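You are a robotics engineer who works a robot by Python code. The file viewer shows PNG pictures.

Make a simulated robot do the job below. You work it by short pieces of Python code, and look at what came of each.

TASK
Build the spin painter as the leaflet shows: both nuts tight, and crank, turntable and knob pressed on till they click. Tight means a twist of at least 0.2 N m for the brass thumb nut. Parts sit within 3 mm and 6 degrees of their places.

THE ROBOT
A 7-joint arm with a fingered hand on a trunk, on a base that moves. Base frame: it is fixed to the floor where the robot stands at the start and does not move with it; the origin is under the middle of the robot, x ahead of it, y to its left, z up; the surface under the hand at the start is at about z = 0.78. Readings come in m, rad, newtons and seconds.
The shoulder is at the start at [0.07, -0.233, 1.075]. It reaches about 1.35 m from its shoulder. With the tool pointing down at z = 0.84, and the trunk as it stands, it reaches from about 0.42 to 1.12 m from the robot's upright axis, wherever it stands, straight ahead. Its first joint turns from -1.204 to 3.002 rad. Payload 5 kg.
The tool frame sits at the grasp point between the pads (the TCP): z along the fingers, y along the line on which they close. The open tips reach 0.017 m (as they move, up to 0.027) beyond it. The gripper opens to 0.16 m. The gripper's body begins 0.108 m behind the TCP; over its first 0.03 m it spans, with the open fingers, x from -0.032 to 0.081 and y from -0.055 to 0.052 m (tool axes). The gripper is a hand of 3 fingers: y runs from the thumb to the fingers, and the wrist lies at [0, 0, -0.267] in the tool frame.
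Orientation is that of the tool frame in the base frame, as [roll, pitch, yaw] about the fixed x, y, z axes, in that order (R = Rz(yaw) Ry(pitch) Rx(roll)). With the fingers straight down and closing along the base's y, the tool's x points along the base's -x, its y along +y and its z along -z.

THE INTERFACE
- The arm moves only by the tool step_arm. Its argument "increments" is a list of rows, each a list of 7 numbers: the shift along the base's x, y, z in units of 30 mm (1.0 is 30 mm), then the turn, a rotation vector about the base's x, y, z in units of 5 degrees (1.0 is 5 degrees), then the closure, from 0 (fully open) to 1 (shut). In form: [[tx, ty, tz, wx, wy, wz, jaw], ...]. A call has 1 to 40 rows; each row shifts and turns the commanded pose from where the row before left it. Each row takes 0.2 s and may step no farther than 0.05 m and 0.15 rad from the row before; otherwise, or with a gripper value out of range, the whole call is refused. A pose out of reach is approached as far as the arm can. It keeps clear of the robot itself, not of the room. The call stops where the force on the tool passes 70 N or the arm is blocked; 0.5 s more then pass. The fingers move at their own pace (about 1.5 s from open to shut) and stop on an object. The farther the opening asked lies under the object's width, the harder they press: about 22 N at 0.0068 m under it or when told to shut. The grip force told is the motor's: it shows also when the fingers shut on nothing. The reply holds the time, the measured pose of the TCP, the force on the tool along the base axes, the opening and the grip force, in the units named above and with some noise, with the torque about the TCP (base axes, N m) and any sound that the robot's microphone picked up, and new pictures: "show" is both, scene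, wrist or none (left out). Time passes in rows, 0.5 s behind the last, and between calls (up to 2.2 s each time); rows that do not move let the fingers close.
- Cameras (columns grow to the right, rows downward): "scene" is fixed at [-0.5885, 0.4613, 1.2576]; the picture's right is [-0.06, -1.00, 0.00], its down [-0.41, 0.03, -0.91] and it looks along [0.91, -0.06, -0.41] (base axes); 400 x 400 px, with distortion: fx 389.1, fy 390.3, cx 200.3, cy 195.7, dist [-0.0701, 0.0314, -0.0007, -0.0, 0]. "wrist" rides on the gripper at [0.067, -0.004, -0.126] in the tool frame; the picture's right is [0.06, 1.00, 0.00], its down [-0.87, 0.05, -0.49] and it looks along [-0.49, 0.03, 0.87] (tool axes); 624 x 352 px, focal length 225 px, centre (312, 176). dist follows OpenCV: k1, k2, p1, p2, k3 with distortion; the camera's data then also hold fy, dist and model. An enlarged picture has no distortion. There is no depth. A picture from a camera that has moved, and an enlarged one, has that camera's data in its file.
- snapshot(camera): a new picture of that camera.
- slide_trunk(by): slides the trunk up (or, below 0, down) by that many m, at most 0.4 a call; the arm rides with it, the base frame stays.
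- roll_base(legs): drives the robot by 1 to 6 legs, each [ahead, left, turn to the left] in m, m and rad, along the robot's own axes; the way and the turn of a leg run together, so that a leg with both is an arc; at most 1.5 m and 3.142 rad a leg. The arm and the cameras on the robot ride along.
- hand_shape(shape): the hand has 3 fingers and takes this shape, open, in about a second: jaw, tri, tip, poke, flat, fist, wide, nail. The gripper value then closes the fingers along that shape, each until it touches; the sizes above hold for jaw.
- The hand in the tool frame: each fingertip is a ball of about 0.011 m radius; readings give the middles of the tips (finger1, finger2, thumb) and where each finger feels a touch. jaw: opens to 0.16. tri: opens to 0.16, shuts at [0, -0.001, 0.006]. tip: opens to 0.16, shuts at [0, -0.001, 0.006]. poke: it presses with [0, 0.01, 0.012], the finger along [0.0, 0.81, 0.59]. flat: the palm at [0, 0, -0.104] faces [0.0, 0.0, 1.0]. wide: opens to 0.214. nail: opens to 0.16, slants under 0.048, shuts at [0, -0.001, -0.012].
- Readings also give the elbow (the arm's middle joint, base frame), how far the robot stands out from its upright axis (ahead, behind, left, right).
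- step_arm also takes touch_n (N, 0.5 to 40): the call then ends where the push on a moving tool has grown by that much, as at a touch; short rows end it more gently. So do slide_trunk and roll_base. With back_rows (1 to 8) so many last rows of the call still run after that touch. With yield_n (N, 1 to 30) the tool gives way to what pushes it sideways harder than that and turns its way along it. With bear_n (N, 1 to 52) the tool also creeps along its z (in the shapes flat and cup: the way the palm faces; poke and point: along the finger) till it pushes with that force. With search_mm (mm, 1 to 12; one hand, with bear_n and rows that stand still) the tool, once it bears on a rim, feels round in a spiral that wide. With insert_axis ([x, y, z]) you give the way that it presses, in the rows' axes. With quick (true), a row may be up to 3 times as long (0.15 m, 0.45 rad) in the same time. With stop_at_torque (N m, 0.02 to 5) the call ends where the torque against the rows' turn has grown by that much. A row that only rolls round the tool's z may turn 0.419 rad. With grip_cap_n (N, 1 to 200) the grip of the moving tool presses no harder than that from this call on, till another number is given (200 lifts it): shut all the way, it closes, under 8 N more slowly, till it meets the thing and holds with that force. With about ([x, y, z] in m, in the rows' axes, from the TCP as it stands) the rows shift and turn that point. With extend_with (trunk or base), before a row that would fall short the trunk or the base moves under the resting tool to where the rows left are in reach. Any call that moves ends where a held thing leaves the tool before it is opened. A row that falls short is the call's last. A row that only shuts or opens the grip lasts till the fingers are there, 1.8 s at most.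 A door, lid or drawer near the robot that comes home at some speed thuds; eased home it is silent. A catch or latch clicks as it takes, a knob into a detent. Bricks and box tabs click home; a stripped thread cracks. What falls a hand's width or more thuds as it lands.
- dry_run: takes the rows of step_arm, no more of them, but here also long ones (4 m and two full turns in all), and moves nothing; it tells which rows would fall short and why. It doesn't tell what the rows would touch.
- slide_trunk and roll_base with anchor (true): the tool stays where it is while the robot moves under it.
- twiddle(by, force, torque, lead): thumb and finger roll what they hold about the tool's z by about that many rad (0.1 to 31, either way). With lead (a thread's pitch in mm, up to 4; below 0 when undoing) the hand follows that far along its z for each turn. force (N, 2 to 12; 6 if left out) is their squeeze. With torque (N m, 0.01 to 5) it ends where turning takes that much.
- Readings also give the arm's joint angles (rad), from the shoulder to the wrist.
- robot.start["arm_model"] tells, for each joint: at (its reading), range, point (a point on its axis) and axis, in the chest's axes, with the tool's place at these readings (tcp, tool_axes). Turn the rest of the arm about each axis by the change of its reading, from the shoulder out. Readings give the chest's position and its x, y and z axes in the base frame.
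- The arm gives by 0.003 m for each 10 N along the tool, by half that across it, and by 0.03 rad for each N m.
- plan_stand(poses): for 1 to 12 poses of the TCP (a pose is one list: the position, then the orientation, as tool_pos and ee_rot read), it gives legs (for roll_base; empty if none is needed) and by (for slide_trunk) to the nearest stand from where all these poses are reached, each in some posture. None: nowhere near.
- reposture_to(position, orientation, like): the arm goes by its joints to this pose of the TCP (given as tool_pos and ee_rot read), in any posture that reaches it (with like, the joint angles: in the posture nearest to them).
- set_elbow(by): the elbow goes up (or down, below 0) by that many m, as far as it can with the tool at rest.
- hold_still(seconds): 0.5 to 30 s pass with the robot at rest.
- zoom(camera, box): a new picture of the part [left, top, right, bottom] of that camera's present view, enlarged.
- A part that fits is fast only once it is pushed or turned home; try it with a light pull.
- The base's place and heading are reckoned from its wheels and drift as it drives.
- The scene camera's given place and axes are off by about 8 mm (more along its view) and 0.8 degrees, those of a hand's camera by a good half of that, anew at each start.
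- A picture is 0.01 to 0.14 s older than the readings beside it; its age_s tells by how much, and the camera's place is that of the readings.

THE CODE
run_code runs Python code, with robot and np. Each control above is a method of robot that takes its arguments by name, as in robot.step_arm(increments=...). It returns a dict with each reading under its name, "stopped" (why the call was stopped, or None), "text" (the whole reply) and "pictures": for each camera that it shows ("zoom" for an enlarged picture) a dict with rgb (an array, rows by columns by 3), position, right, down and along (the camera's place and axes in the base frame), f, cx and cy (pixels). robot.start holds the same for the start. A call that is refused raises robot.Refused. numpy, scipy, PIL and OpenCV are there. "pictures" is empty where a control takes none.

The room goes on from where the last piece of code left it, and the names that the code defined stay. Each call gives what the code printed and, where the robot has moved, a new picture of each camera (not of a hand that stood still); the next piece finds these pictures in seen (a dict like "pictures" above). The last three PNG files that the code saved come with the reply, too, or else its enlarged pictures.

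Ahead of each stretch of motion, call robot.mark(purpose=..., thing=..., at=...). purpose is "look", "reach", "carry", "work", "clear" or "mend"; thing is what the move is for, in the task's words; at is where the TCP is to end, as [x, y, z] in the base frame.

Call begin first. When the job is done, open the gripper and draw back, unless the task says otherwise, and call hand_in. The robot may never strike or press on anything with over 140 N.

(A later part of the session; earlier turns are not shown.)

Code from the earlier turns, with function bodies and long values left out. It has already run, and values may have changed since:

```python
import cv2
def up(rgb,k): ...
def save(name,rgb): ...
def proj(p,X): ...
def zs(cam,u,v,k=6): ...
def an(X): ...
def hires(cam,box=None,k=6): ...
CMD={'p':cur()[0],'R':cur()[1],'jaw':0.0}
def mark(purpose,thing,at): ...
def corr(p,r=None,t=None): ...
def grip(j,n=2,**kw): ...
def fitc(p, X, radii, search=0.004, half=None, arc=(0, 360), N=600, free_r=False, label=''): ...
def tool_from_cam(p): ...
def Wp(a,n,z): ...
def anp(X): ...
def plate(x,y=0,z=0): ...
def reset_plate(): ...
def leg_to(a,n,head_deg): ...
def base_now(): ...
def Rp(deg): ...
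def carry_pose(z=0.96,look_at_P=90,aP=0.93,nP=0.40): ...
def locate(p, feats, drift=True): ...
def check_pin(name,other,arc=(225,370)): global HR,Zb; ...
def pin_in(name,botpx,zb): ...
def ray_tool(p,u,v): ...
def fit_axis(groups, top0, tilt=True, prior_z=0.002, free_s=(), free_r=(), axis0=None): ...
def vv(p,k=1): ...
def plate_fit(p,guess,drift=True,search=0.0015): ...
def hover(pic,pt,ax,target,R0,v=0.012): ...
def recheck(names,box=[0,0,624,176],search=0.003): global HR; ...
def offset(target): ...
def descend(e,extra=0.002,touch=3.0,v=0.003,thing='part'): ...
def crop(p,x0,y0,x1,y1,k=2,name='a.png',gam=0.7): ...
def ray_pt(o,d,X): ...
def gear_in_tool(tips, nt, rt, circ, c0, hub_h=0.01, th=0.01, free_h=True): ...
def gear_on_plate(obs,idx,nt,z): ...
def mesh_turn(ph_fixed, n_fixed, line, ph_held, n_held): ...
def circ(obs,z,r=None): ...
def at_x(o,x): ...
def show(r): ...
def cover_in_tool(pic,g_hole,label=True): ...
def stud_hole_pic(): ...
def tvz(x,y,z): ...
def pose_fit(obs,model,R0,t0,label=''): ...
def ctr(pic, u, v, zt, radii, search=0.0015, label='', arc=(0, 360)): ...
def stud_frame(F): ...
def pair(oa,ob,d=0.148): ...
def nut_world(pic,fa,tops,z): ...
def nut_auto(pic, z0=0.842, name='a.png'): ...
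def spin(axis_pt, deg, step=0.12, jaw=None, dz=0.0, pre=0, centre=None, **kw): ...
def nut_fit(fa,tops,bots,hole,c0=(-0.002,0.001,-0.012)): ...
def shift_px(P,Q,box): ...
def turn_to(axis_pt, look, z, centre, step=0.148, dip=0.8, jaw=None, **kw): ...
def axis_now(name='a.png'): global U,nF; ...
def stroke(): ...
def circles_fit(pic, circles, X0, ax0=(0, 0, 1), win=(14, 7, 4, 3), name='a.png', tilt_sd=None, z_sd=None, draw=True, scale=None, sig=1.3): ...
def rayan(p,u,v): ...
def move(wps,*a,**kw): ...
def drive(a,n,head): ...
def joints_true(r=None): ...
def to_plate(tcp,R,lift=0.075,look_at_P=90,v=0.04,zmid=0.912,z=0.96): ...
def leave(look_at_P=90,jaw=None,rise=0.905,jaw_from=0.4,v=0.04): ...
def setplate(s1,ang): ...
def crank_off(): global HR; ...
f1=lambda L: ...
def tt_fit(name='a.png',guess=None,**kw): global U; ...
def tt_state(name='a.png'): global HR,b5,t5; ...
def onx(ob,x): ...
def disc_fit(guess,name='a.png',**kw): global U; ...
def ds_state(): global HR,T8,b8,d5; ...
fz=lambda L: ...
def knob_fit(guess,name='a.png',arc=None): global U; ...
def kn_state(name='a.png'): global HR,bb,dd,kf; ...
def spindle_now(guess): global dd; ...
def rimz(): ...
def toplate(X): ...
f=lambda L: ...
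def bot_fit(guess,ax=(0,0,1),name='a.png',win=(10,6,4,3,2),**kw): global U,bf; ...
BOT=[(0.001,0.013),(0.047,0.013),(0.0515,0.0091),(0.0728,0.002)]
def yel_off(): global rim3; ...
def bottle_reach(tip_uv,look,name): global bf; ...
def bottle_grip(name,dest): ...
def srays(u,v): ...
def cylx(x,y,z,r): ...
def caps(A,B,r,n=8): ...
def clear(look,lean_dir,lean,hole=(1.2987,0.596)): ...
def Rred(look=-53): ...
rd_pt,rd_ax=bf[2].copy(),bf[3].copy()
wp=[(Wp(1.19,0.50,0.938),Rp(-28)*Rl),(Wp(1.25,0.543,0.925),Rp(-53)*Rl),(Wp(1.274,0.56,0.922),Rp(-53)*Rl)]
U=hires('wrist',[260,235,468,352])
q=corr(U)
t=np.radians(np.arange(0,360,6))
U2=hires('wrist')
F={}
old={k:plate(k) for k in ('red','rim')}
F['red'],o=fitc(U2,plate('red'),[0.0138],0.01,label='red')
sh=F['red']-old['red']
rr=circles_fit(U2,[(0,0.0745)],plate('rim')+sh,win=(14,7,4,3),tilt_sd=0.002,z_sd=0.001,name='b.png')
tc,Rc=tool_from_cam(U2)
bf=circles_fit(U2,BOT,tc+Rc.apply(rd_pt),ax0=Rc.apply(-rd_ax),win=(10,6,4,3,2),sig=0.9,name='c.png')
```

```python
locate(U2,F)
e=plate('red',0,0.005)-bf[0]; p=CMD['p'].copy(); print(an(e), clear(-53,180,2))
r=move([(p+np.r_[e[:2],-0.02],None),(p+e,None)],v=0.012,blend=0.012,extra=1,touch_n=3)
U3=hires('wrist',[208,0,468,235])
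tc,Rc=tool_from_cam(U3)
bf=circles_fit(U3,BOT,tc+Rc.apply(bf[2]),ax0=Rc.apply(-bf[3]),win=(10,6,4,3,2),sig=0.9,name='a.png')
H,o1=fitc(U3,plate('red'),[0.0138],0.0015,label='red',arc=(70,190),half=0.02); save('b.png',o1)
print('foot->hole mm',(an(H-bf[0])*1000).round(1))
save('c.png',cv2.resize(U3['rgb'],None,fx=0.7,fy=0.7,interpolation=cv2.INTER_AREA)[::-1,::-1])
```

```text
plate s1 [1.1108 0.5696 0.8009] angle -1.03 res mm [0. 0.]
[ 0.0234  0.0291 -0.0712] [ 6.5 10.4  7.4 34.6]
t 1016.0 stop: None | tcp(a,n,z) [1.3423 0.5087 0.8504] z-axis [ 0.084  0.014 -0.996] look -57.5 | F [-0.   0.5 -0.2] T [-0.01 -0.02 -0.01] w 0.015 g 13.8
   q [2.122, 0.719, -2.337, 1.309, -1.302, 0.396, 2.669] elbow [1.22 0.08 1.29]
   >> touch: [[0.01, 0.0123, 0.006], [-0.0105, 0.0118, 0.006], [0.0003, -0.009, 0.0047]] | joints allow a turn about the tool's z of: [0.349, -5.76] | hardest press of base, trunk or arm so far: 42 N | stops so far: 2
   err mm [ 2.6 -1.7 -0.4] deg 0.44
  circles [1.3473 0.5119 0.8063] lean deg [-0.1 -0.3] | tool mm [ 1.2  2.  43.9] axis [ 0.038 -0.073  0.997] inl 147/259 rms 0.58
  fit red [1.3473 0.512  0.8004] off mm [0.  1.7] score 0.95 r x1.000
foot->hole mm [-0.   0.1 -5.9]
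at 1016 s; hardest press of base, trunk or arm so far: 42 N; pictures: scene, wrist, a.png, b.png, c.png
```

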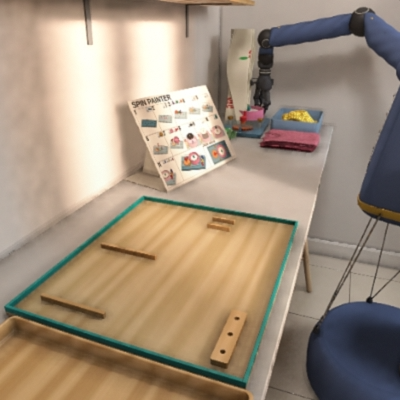

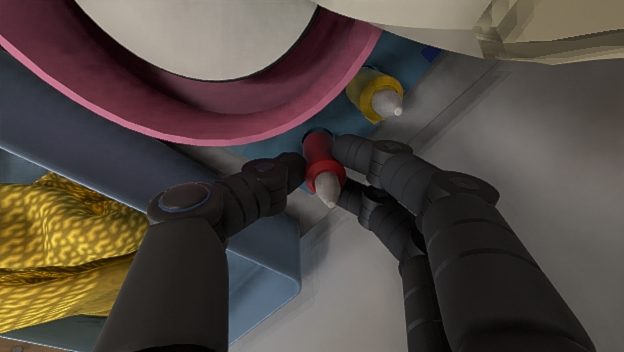

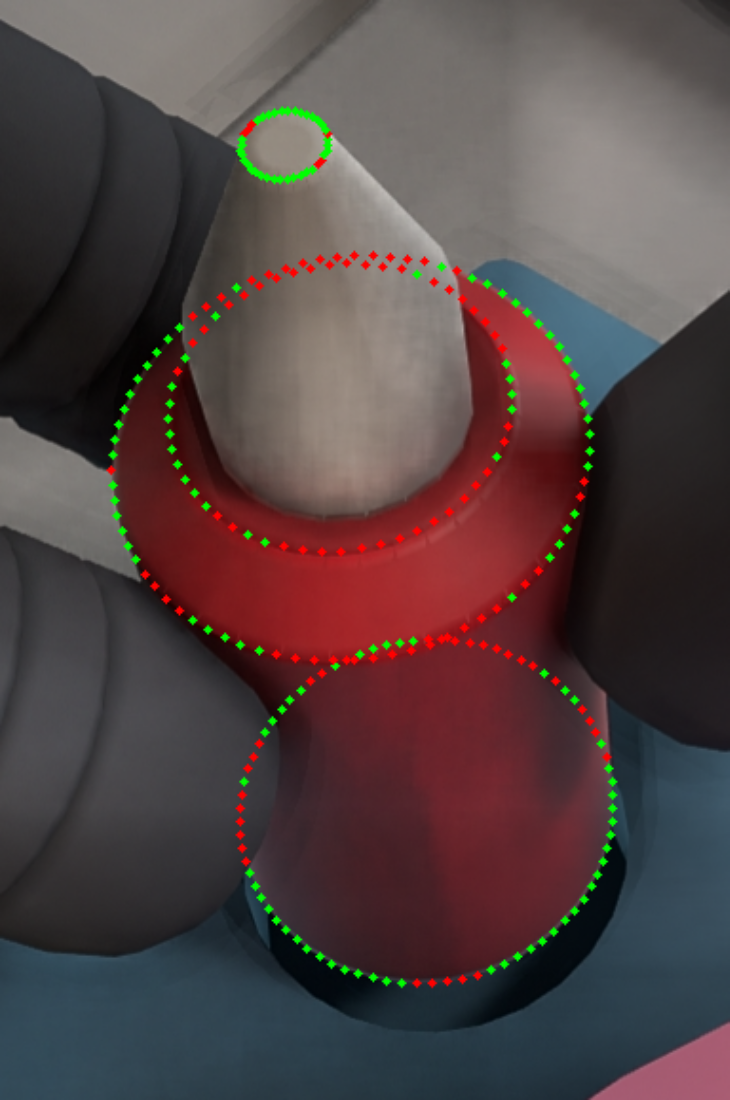

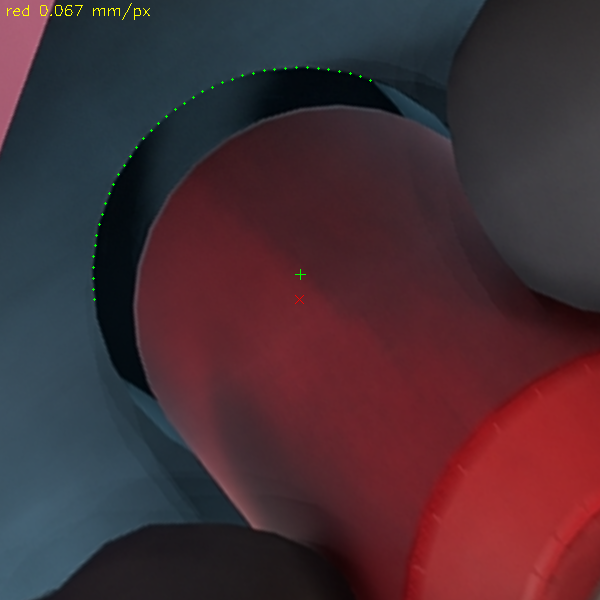

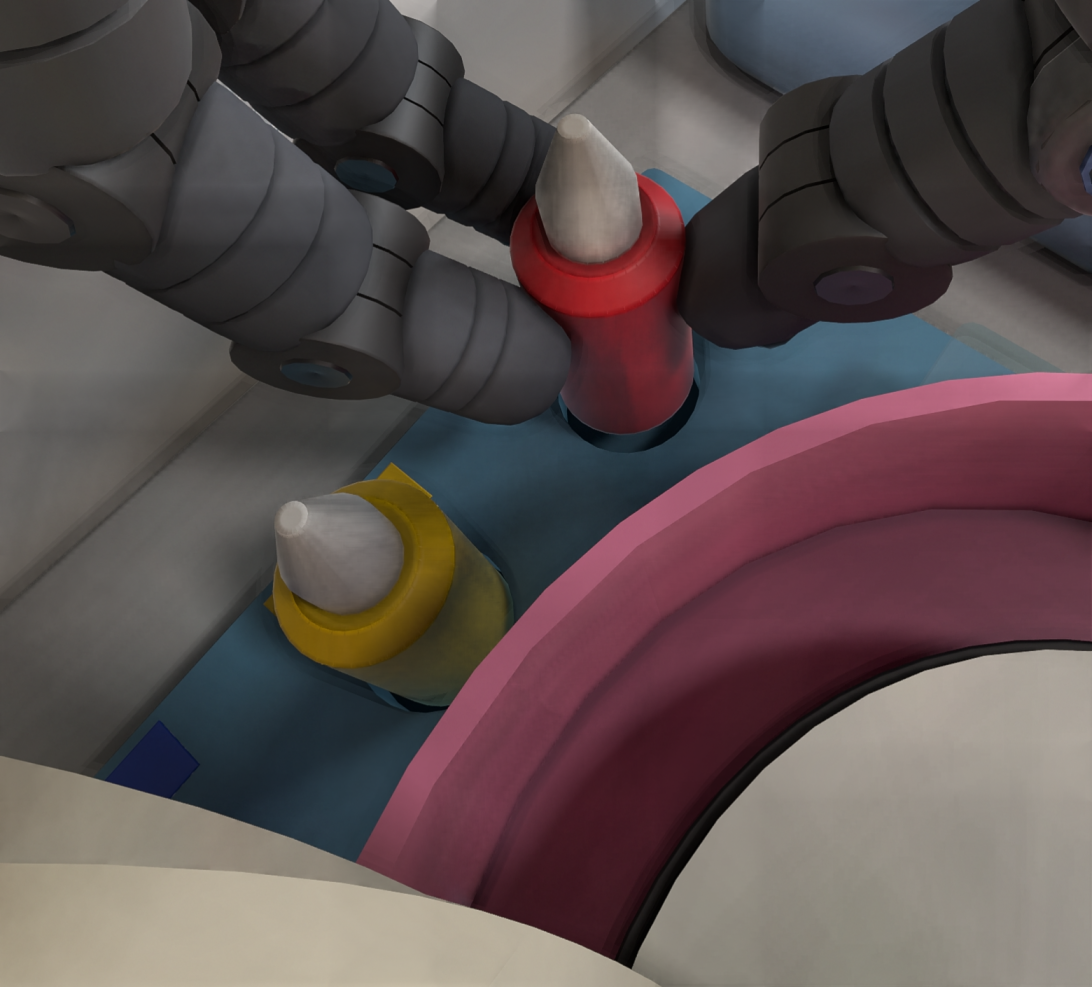

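```python
e=H-bf[0]
r=descend(e+[0,0,-0.012],extra=0.003,touch=2.5,v=0.0025,thing='red bottle')
U3=hires('wrist',[208,29,468,235]); save('c.png',cv2.resize(U3['rgb'],None,fx=0.7,fy=0.7,interpolation=cv2.INTER_AREA)[::-1,::-1])
tc,Rc=tool_from_cam(U3)
bf=circles_fit(U3,BOT,tc+Rc.apply(bf[2]),ax0=Rc.apply(-bf[3]),win=(6,4,3,2),sig=0.9,name='a.png')
```

```text
t 1018.5 stop: stopped in row 9: the force on the tool changed by as much as was asked; the commanded pose now lies on the row's line, as far along as the tool got | tcp(a,n,z) [1.3425 0.5083 0.8336] z-axis [ 0.084  0.014 -0.996] look -57.5 | F [ 0.2 -1.2  0.6] T [ 0.04  0.03 -0.02] w 0.0152 g 13.6
   q [2.107, 0.723, -2.344, 1.318, -1.278, 0.386, 2.683] elbow [1.23 0.08 1.28]
   >> touch: [[0.0104, 0.0114, 0.0072], [-0.01, 0.0119, 0.0056], [0.001, -0.0088, 0.0048]] | joints allow a turn about the tool's z of: [0.349, -5.76] | hardest press of base, trunk or arm so far: 42 N | stops so far: 2 | stopped in row 9: the force on the tool changed by as much as was asked; the commanded pose now lies on the row's line, as far along as the tool got
   err mm [ 2.8 -2.1  3.7] deg 0.44
   went down mm 17.2 of 17.9
  circles [1.3469 0.5113 0.7887] lean deg [ 0.3 -0.7] | tool mm [ 2.2  1.7 43.3] axis [ 0.049 -0.076  0.996] inl 143/259 rms 0.68
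at 1019 s; hardest press of base, trunk or arm so far: 42 N; pictures: scene, wrist, c.png, a.png
```

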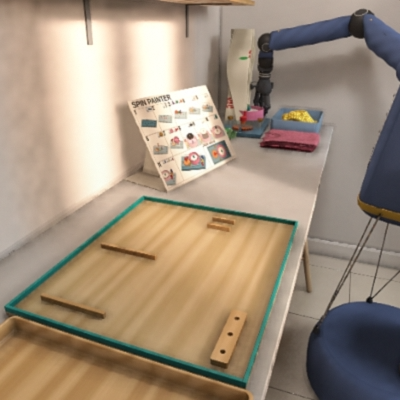

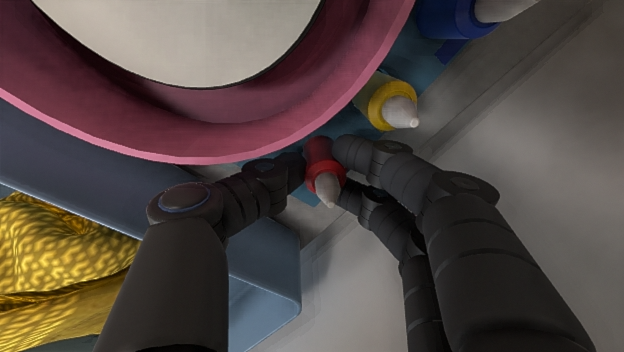

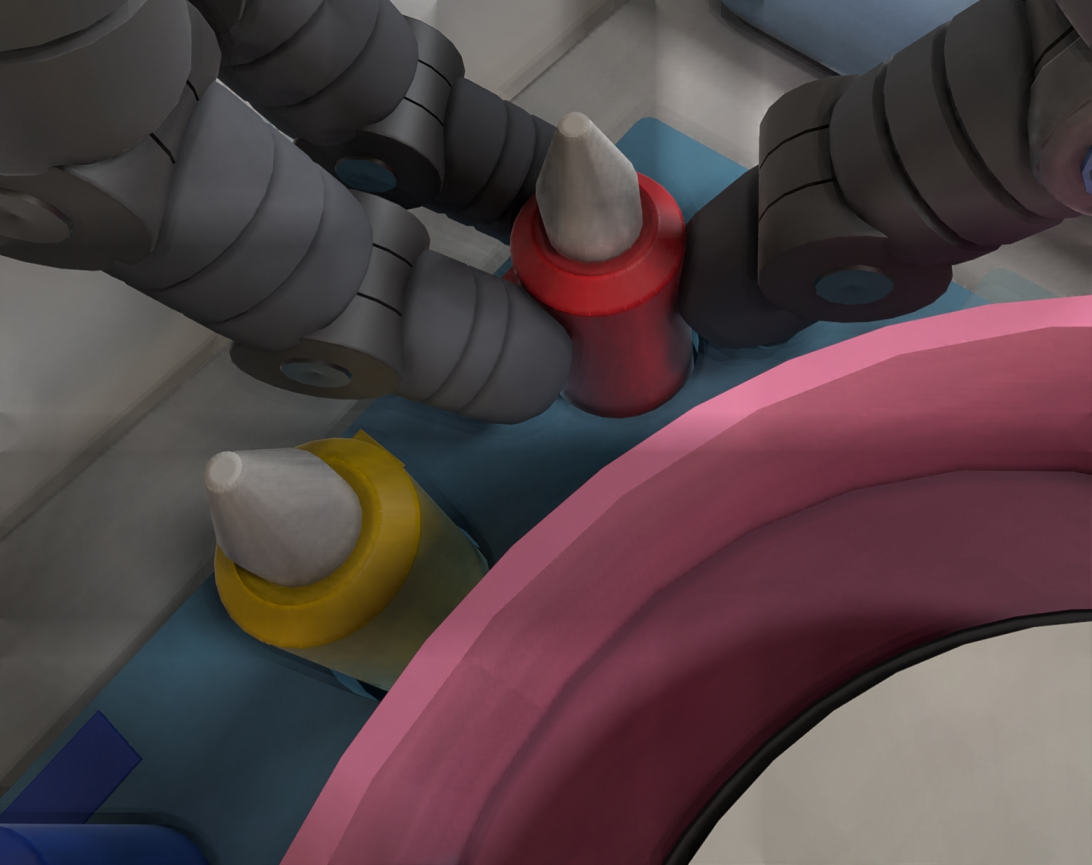

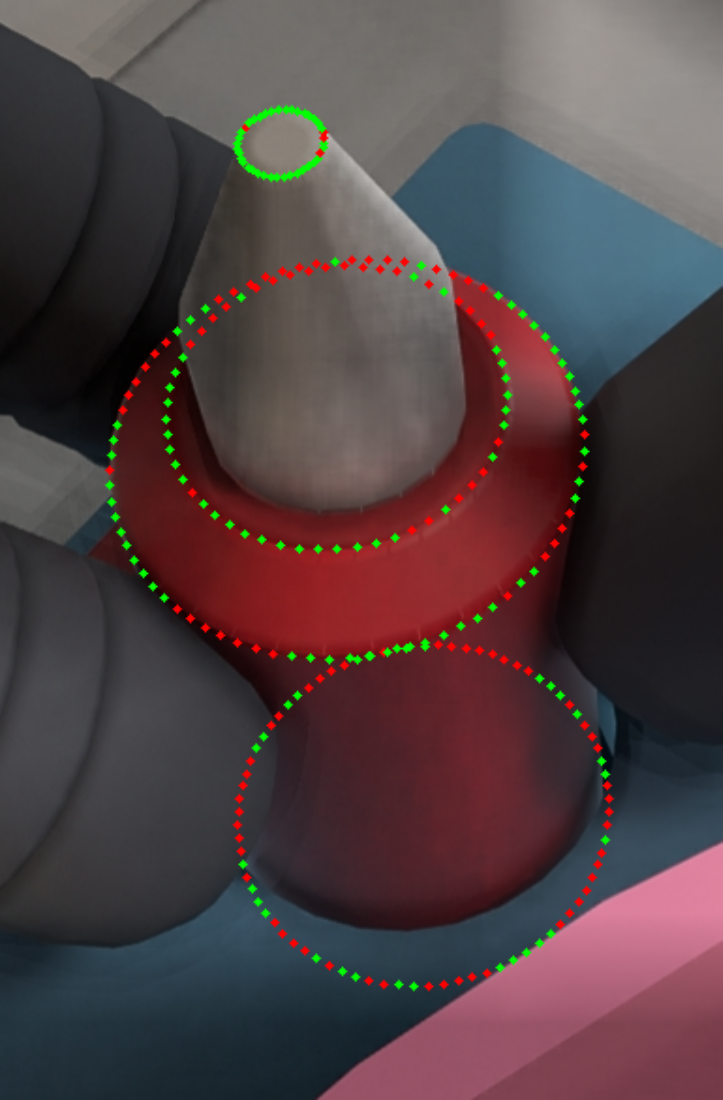

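```python
p=CMD['p'].copy()
mark('clear','red bottle',Wp(1.265,0.56,0.925))
grip(0.81,2)
r=move([(np.r_[p[:2],0.905],None),(Wp(1.265,0.565,0.93),None)],v=0.02,blend=0.015,extra=1,touch_n=4)
U=hires('wrist'); save('a.png',cv2.resize(U['rgb'],None,fx=1/3,fy=1/3,interpolation=cv2.INTER_AREA)[::-1,::-1])
save('s.png',up(zs('scene',250,110,6)['rgb'],2))
```

```text
t 1020.5 stop: None | tcp(a,n,z) [1.342  0.5086 0.8338] z-axis [ 0.084  0.014 -0.996] look -57.5 | F [ 0.4 -0.5  1.2] T [ 0.01 -0.    0.  ] w 0.0306 g 0.1
   q [2.107, 0.723, -2.342, 1.318, -1.278, 0.386, 2.683] elbow [1.23 0.08 1.28]
   >> mean force: [0.15, -0.01, 0.14] | joints allow a turn about the tool's z of: [0.349, -5.76] | hardest press of base, trunk or arm so far: 42 N | stops so far: 2
t 1025.6 stop: None | tcp(a,n,z) [1.31   0.4816 0.9294] z-axis [ 0.083  0.015 -0.996] look -57.9 | F [0.2 0.6 0.2] T [-0.01 -0.02  0.02] w 0.0306 g 0.0
   q [2.246, 0.738, -2.325, 1.405, -1.395, 0.424, 2.705] elbow [1.22 0.05 1.33]
   >> joints allow a turn about the tool's z of: [0.349, -5.76] | hardest press of base, trunk or arm so far: 42 N | stops so far: 2
   err mm [-1.  -0.4 -0.6] deg 0.42
at 1026 s; hardest press of base, trunk or arm so far: 42 N; pictures: scene, wrist, a.png, s.png
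```

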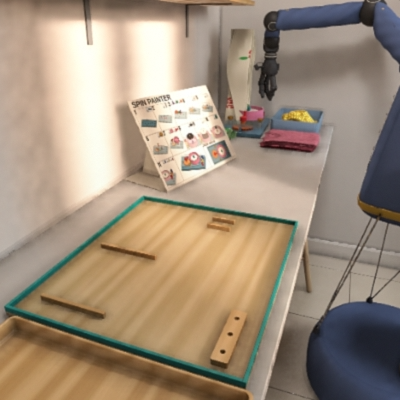

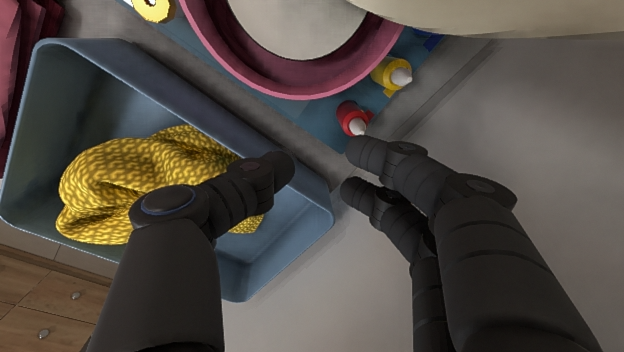

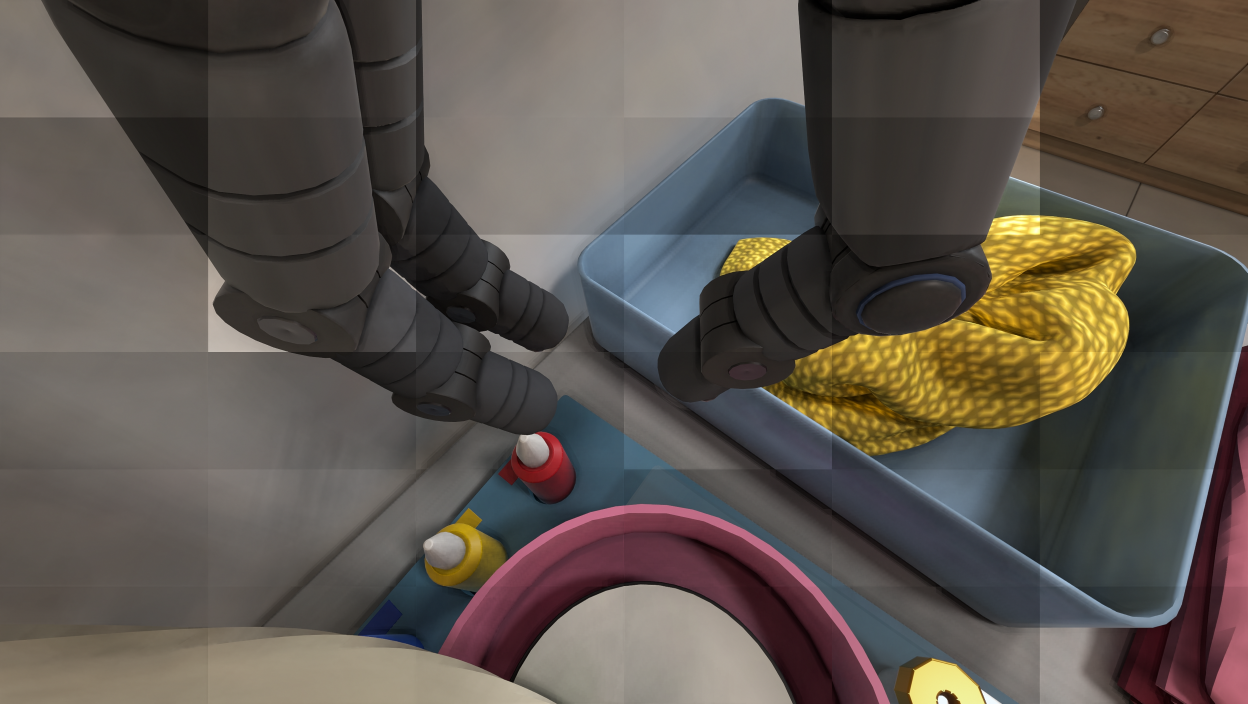

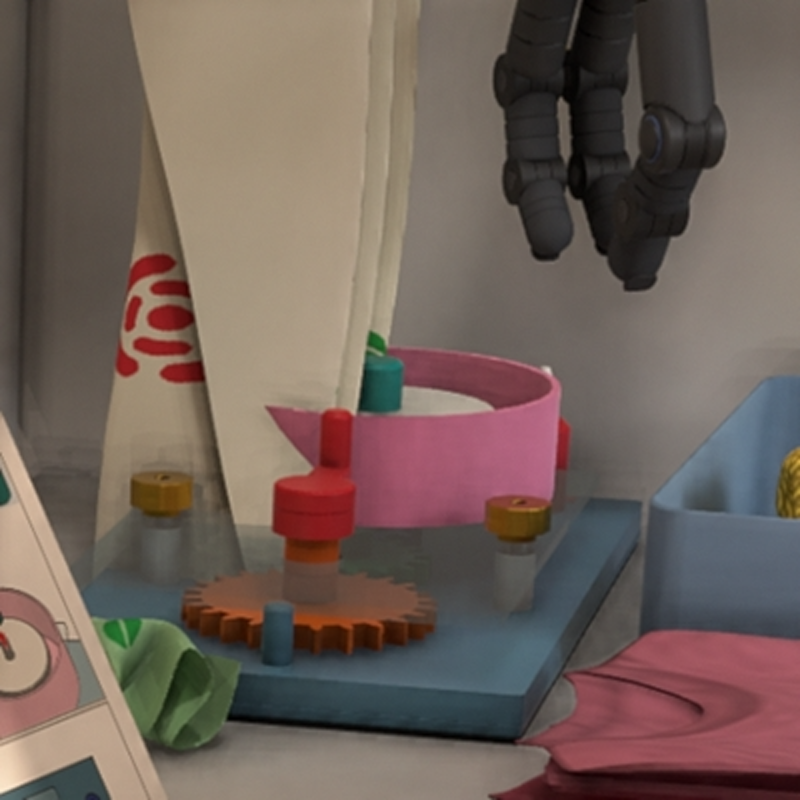

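```python
rr=circles_fit(U,[(0,0.0745)],plate('rim'),win=(14,7,4,3),tilt_sd=0.002,z_sd=0.001,name='x.png'); sh=rr[0]-plate('rim'); print((an(sh)*1000).round(1))
for k,nm in (('red','a.png'),('yel','b.png')):
    b=circles_fit(U,BOT,plate(k,0,-0.012)+sh,win=(8,5,3,2),sig=0.9,z_sd=0.002,name=nm); print(k,(an(b[0]-plate(k)-sh)*1000).round(1))
rr=circles_fit(U2,[(0,0.0745)],plate('rim'),win=(14,7,4,3),tilt_sd=0.002,z_sd=0.001,name='x.png'); sh=rr[0]-plate('rim')
o=U2['rgb'].copy(); q=corr(U2); t=np.radians(np.arange(0,360,8))
for z,rad in BOT:
    for u,v in proj(q,plate('blue',0,-0.012+z)+sh+np.c_[np.cos(t),np.sin(t),0*t]*rad): cv2.circle(o,(int(u),int(v)),1,(0,255,0),-1)
save('c.png',up(o[0:300,2400:2950][::-1,::-1],2))
```

```text
circles [1.2428 0.5648 0.8731] lean deg [-0.  0.] | tool mm [108.5 -17.5  50.9] axis [ 0.033 -0.078  0.996] inl 82/200 rms 0.46
[ 0.  -0.4  0. ]
  circles [1.3482 0.5086 0.789 ] lean deg [-0.3  0.4] | tool mm [  7.8  35.1 142.8] axis [ 0.025 -0.077  0.997] inl 163/259 rms 0.69
red [  0.9  -1.3 -11.5]
  circles [1.3492 0.5636 0.7888] lean deg [0.3 0.5] | tool mm [ 53.8  65.  143.8] axis [ 0.029 -0.088  0.996] inl 146/259 rms 0.66
yel [  0.9  -1.4 -11.7]
  circles [1.2426 0.5654 0.8723] lean deg [ 0. -0.] | tool mm [115.7 -21.4  42.4] axis [ 0.034 -0.079  0.996] inl 80/200 rms 0.50
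at 1026 s; hardest press of base, trunk or arm so far: 42 N; pictures: b.png, x.png, c.png
```

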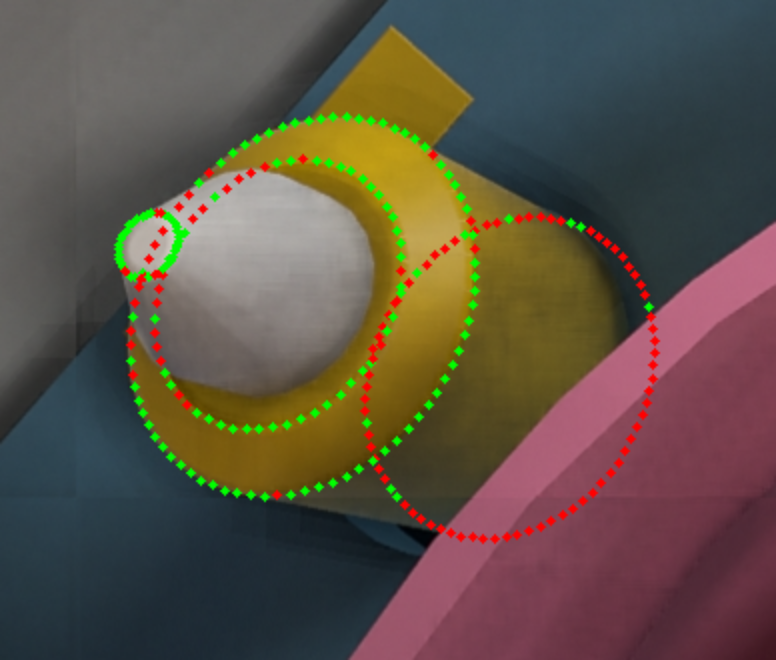

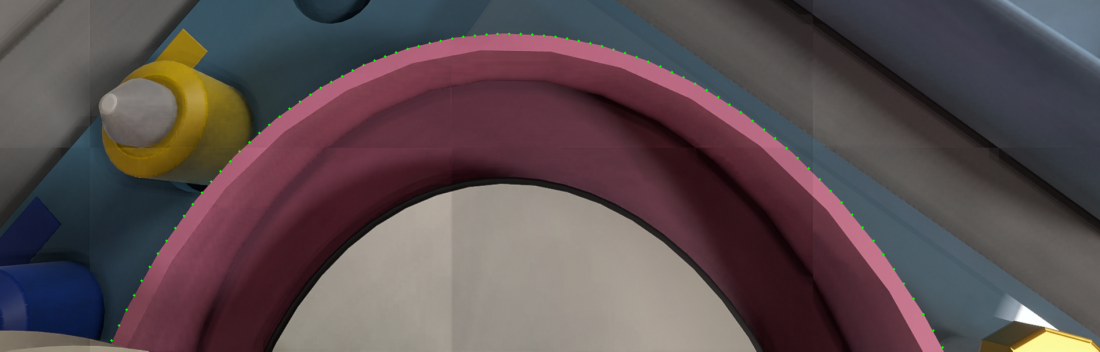

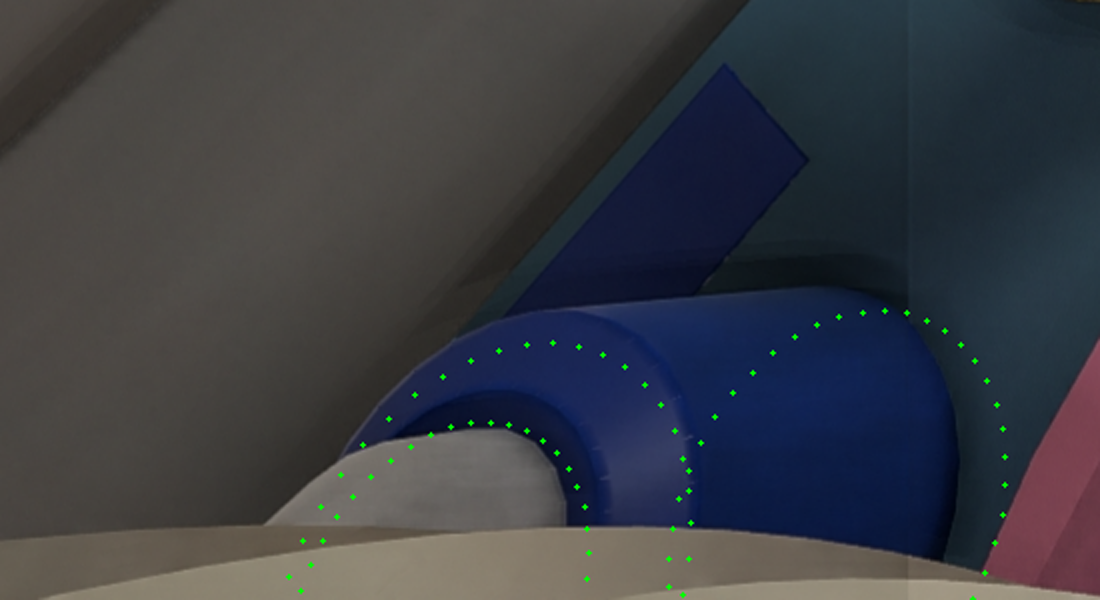

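```python
cp,cR=carry_pose(0.96,22)
mark('clear','spin painter',cp)
r=move([(Wp(1.19,0.505,0.94),Rp(-32)),(cp,cR)],blend=0.05,jaw=0.0,jaw_from=0.3,extra=2)
U=hires('wrist',[208,176,468,352]); save('a.png',cv2.resize(U['rgb'],None,fx=0.8,fy=0.8,interpolation=cv2.INTER_AREA)[::-1,::-1])
save('s.png',up(zs('scene',250,110,6)['rgb'],2))
save('l.png',up(zs('scene',190,145,4)['rgb'],3))
```

```text
t 1028.7 stop: None | tcp(a,n,z) [0.8955 0.3424 0.9598] z-axis [-0.003 -0.    -1.   ] look 17.1 | F [ 0.   0.  -0.3] T [-0.04 -0.02  0.03] w 0.1596 g 0.1
   q [2.456, 0.668, -2.108, 2.251, -1.196, 0.553, 2.37] elbow [1.16 0.02 1.42]
   >> mean force: [-0.58, 0.16, 0.29] | joints allow a turn about the tool's z of: [0.524, -5.411] | hardest press of base, trunk or arm so far: 42 N | stops so far: 2
   err mm [-0.4 -0.8 -0.2] deg 0.24
at 1029 s; hardest press of base, trunk or arm so far: 42 N; pictures: scene, wrist, a.png, s.png, l.png
```

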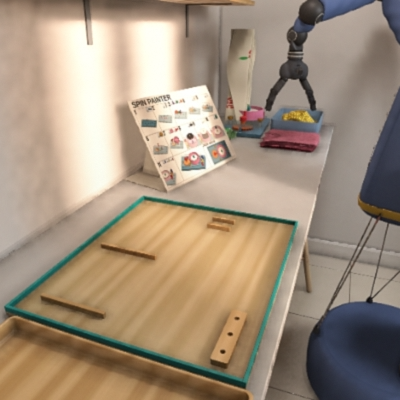

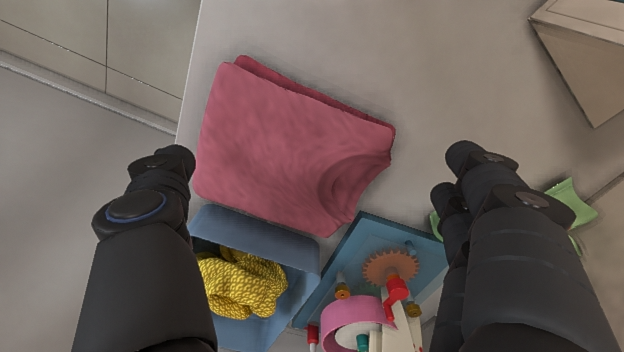

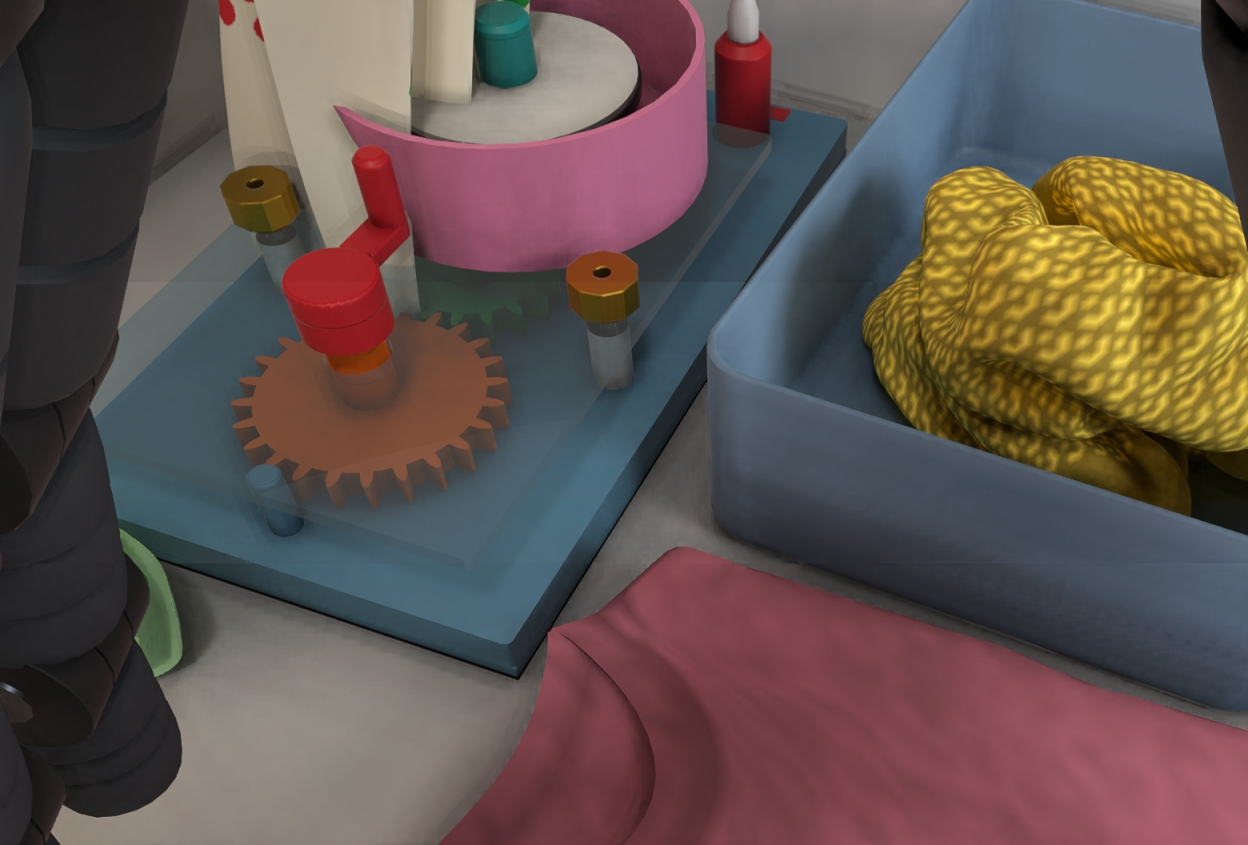

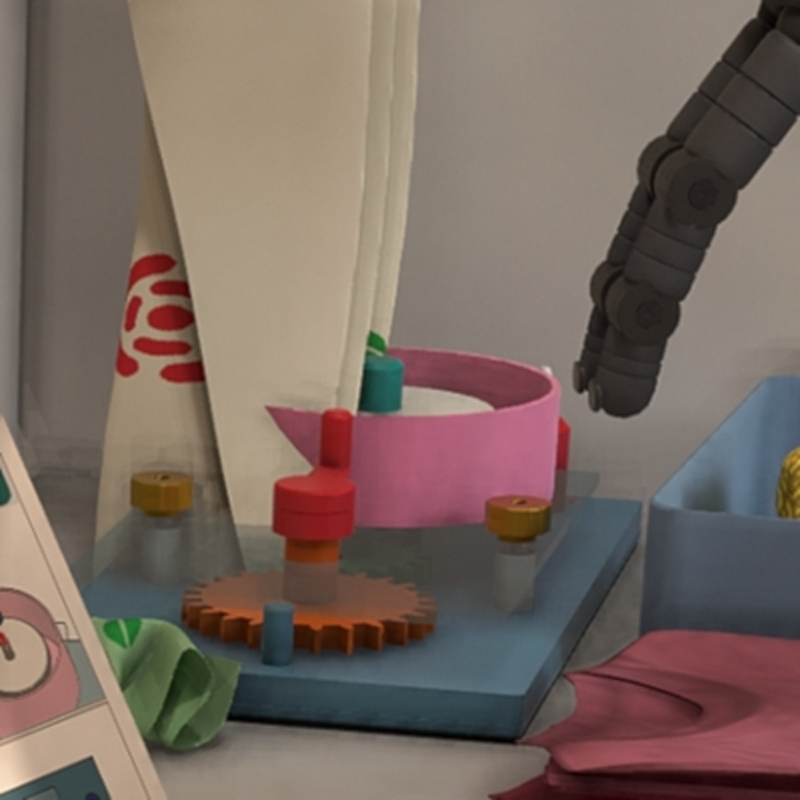

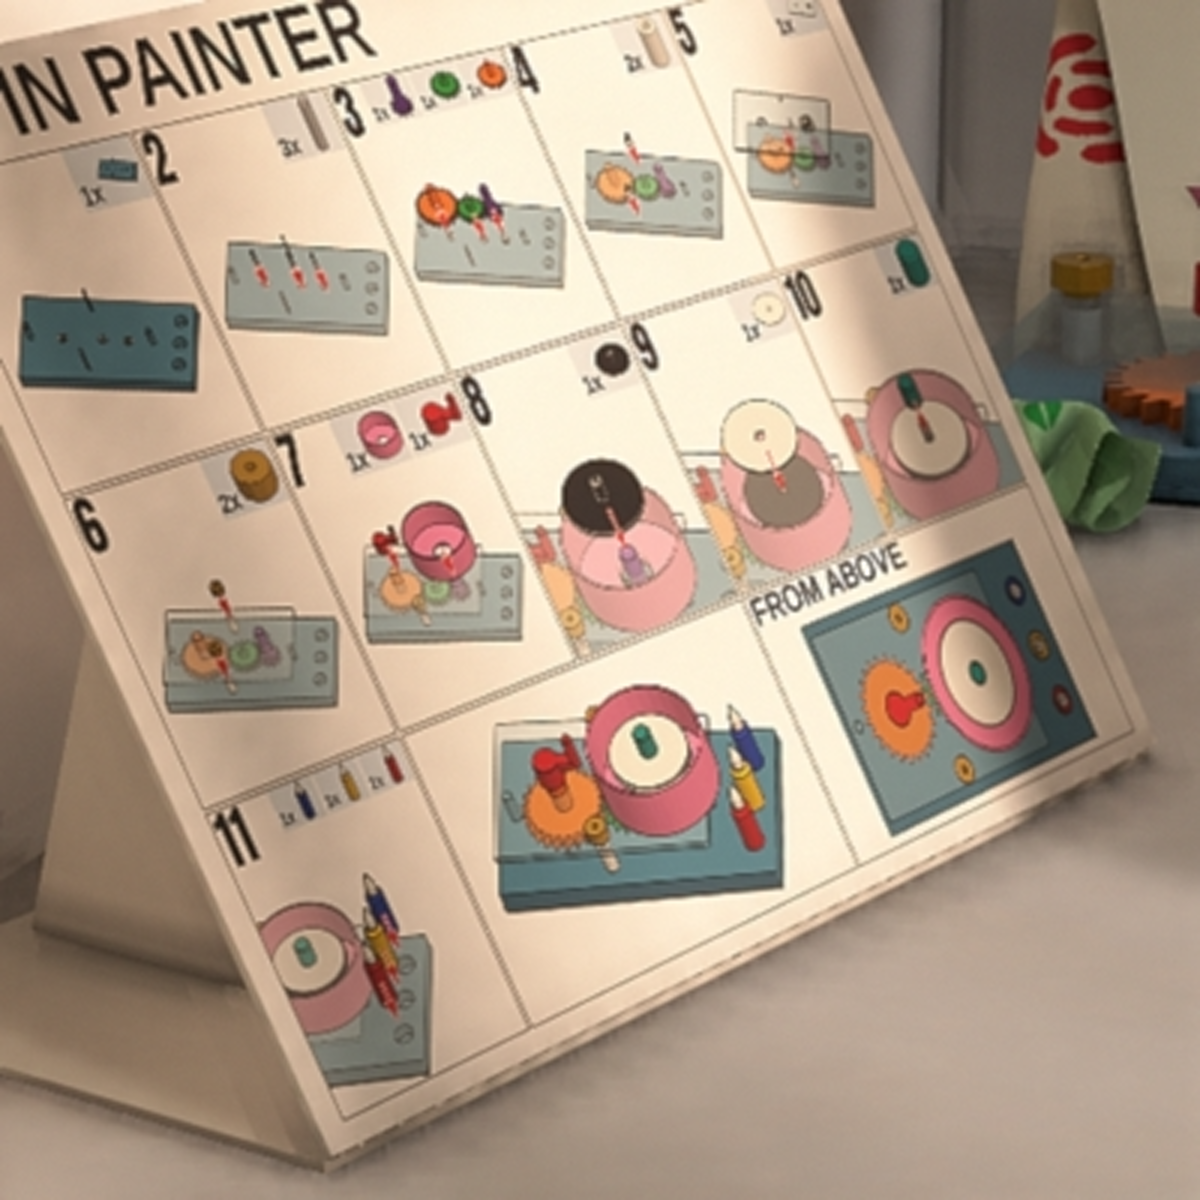

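Request:
hand_in()

```text
Handed in.
```

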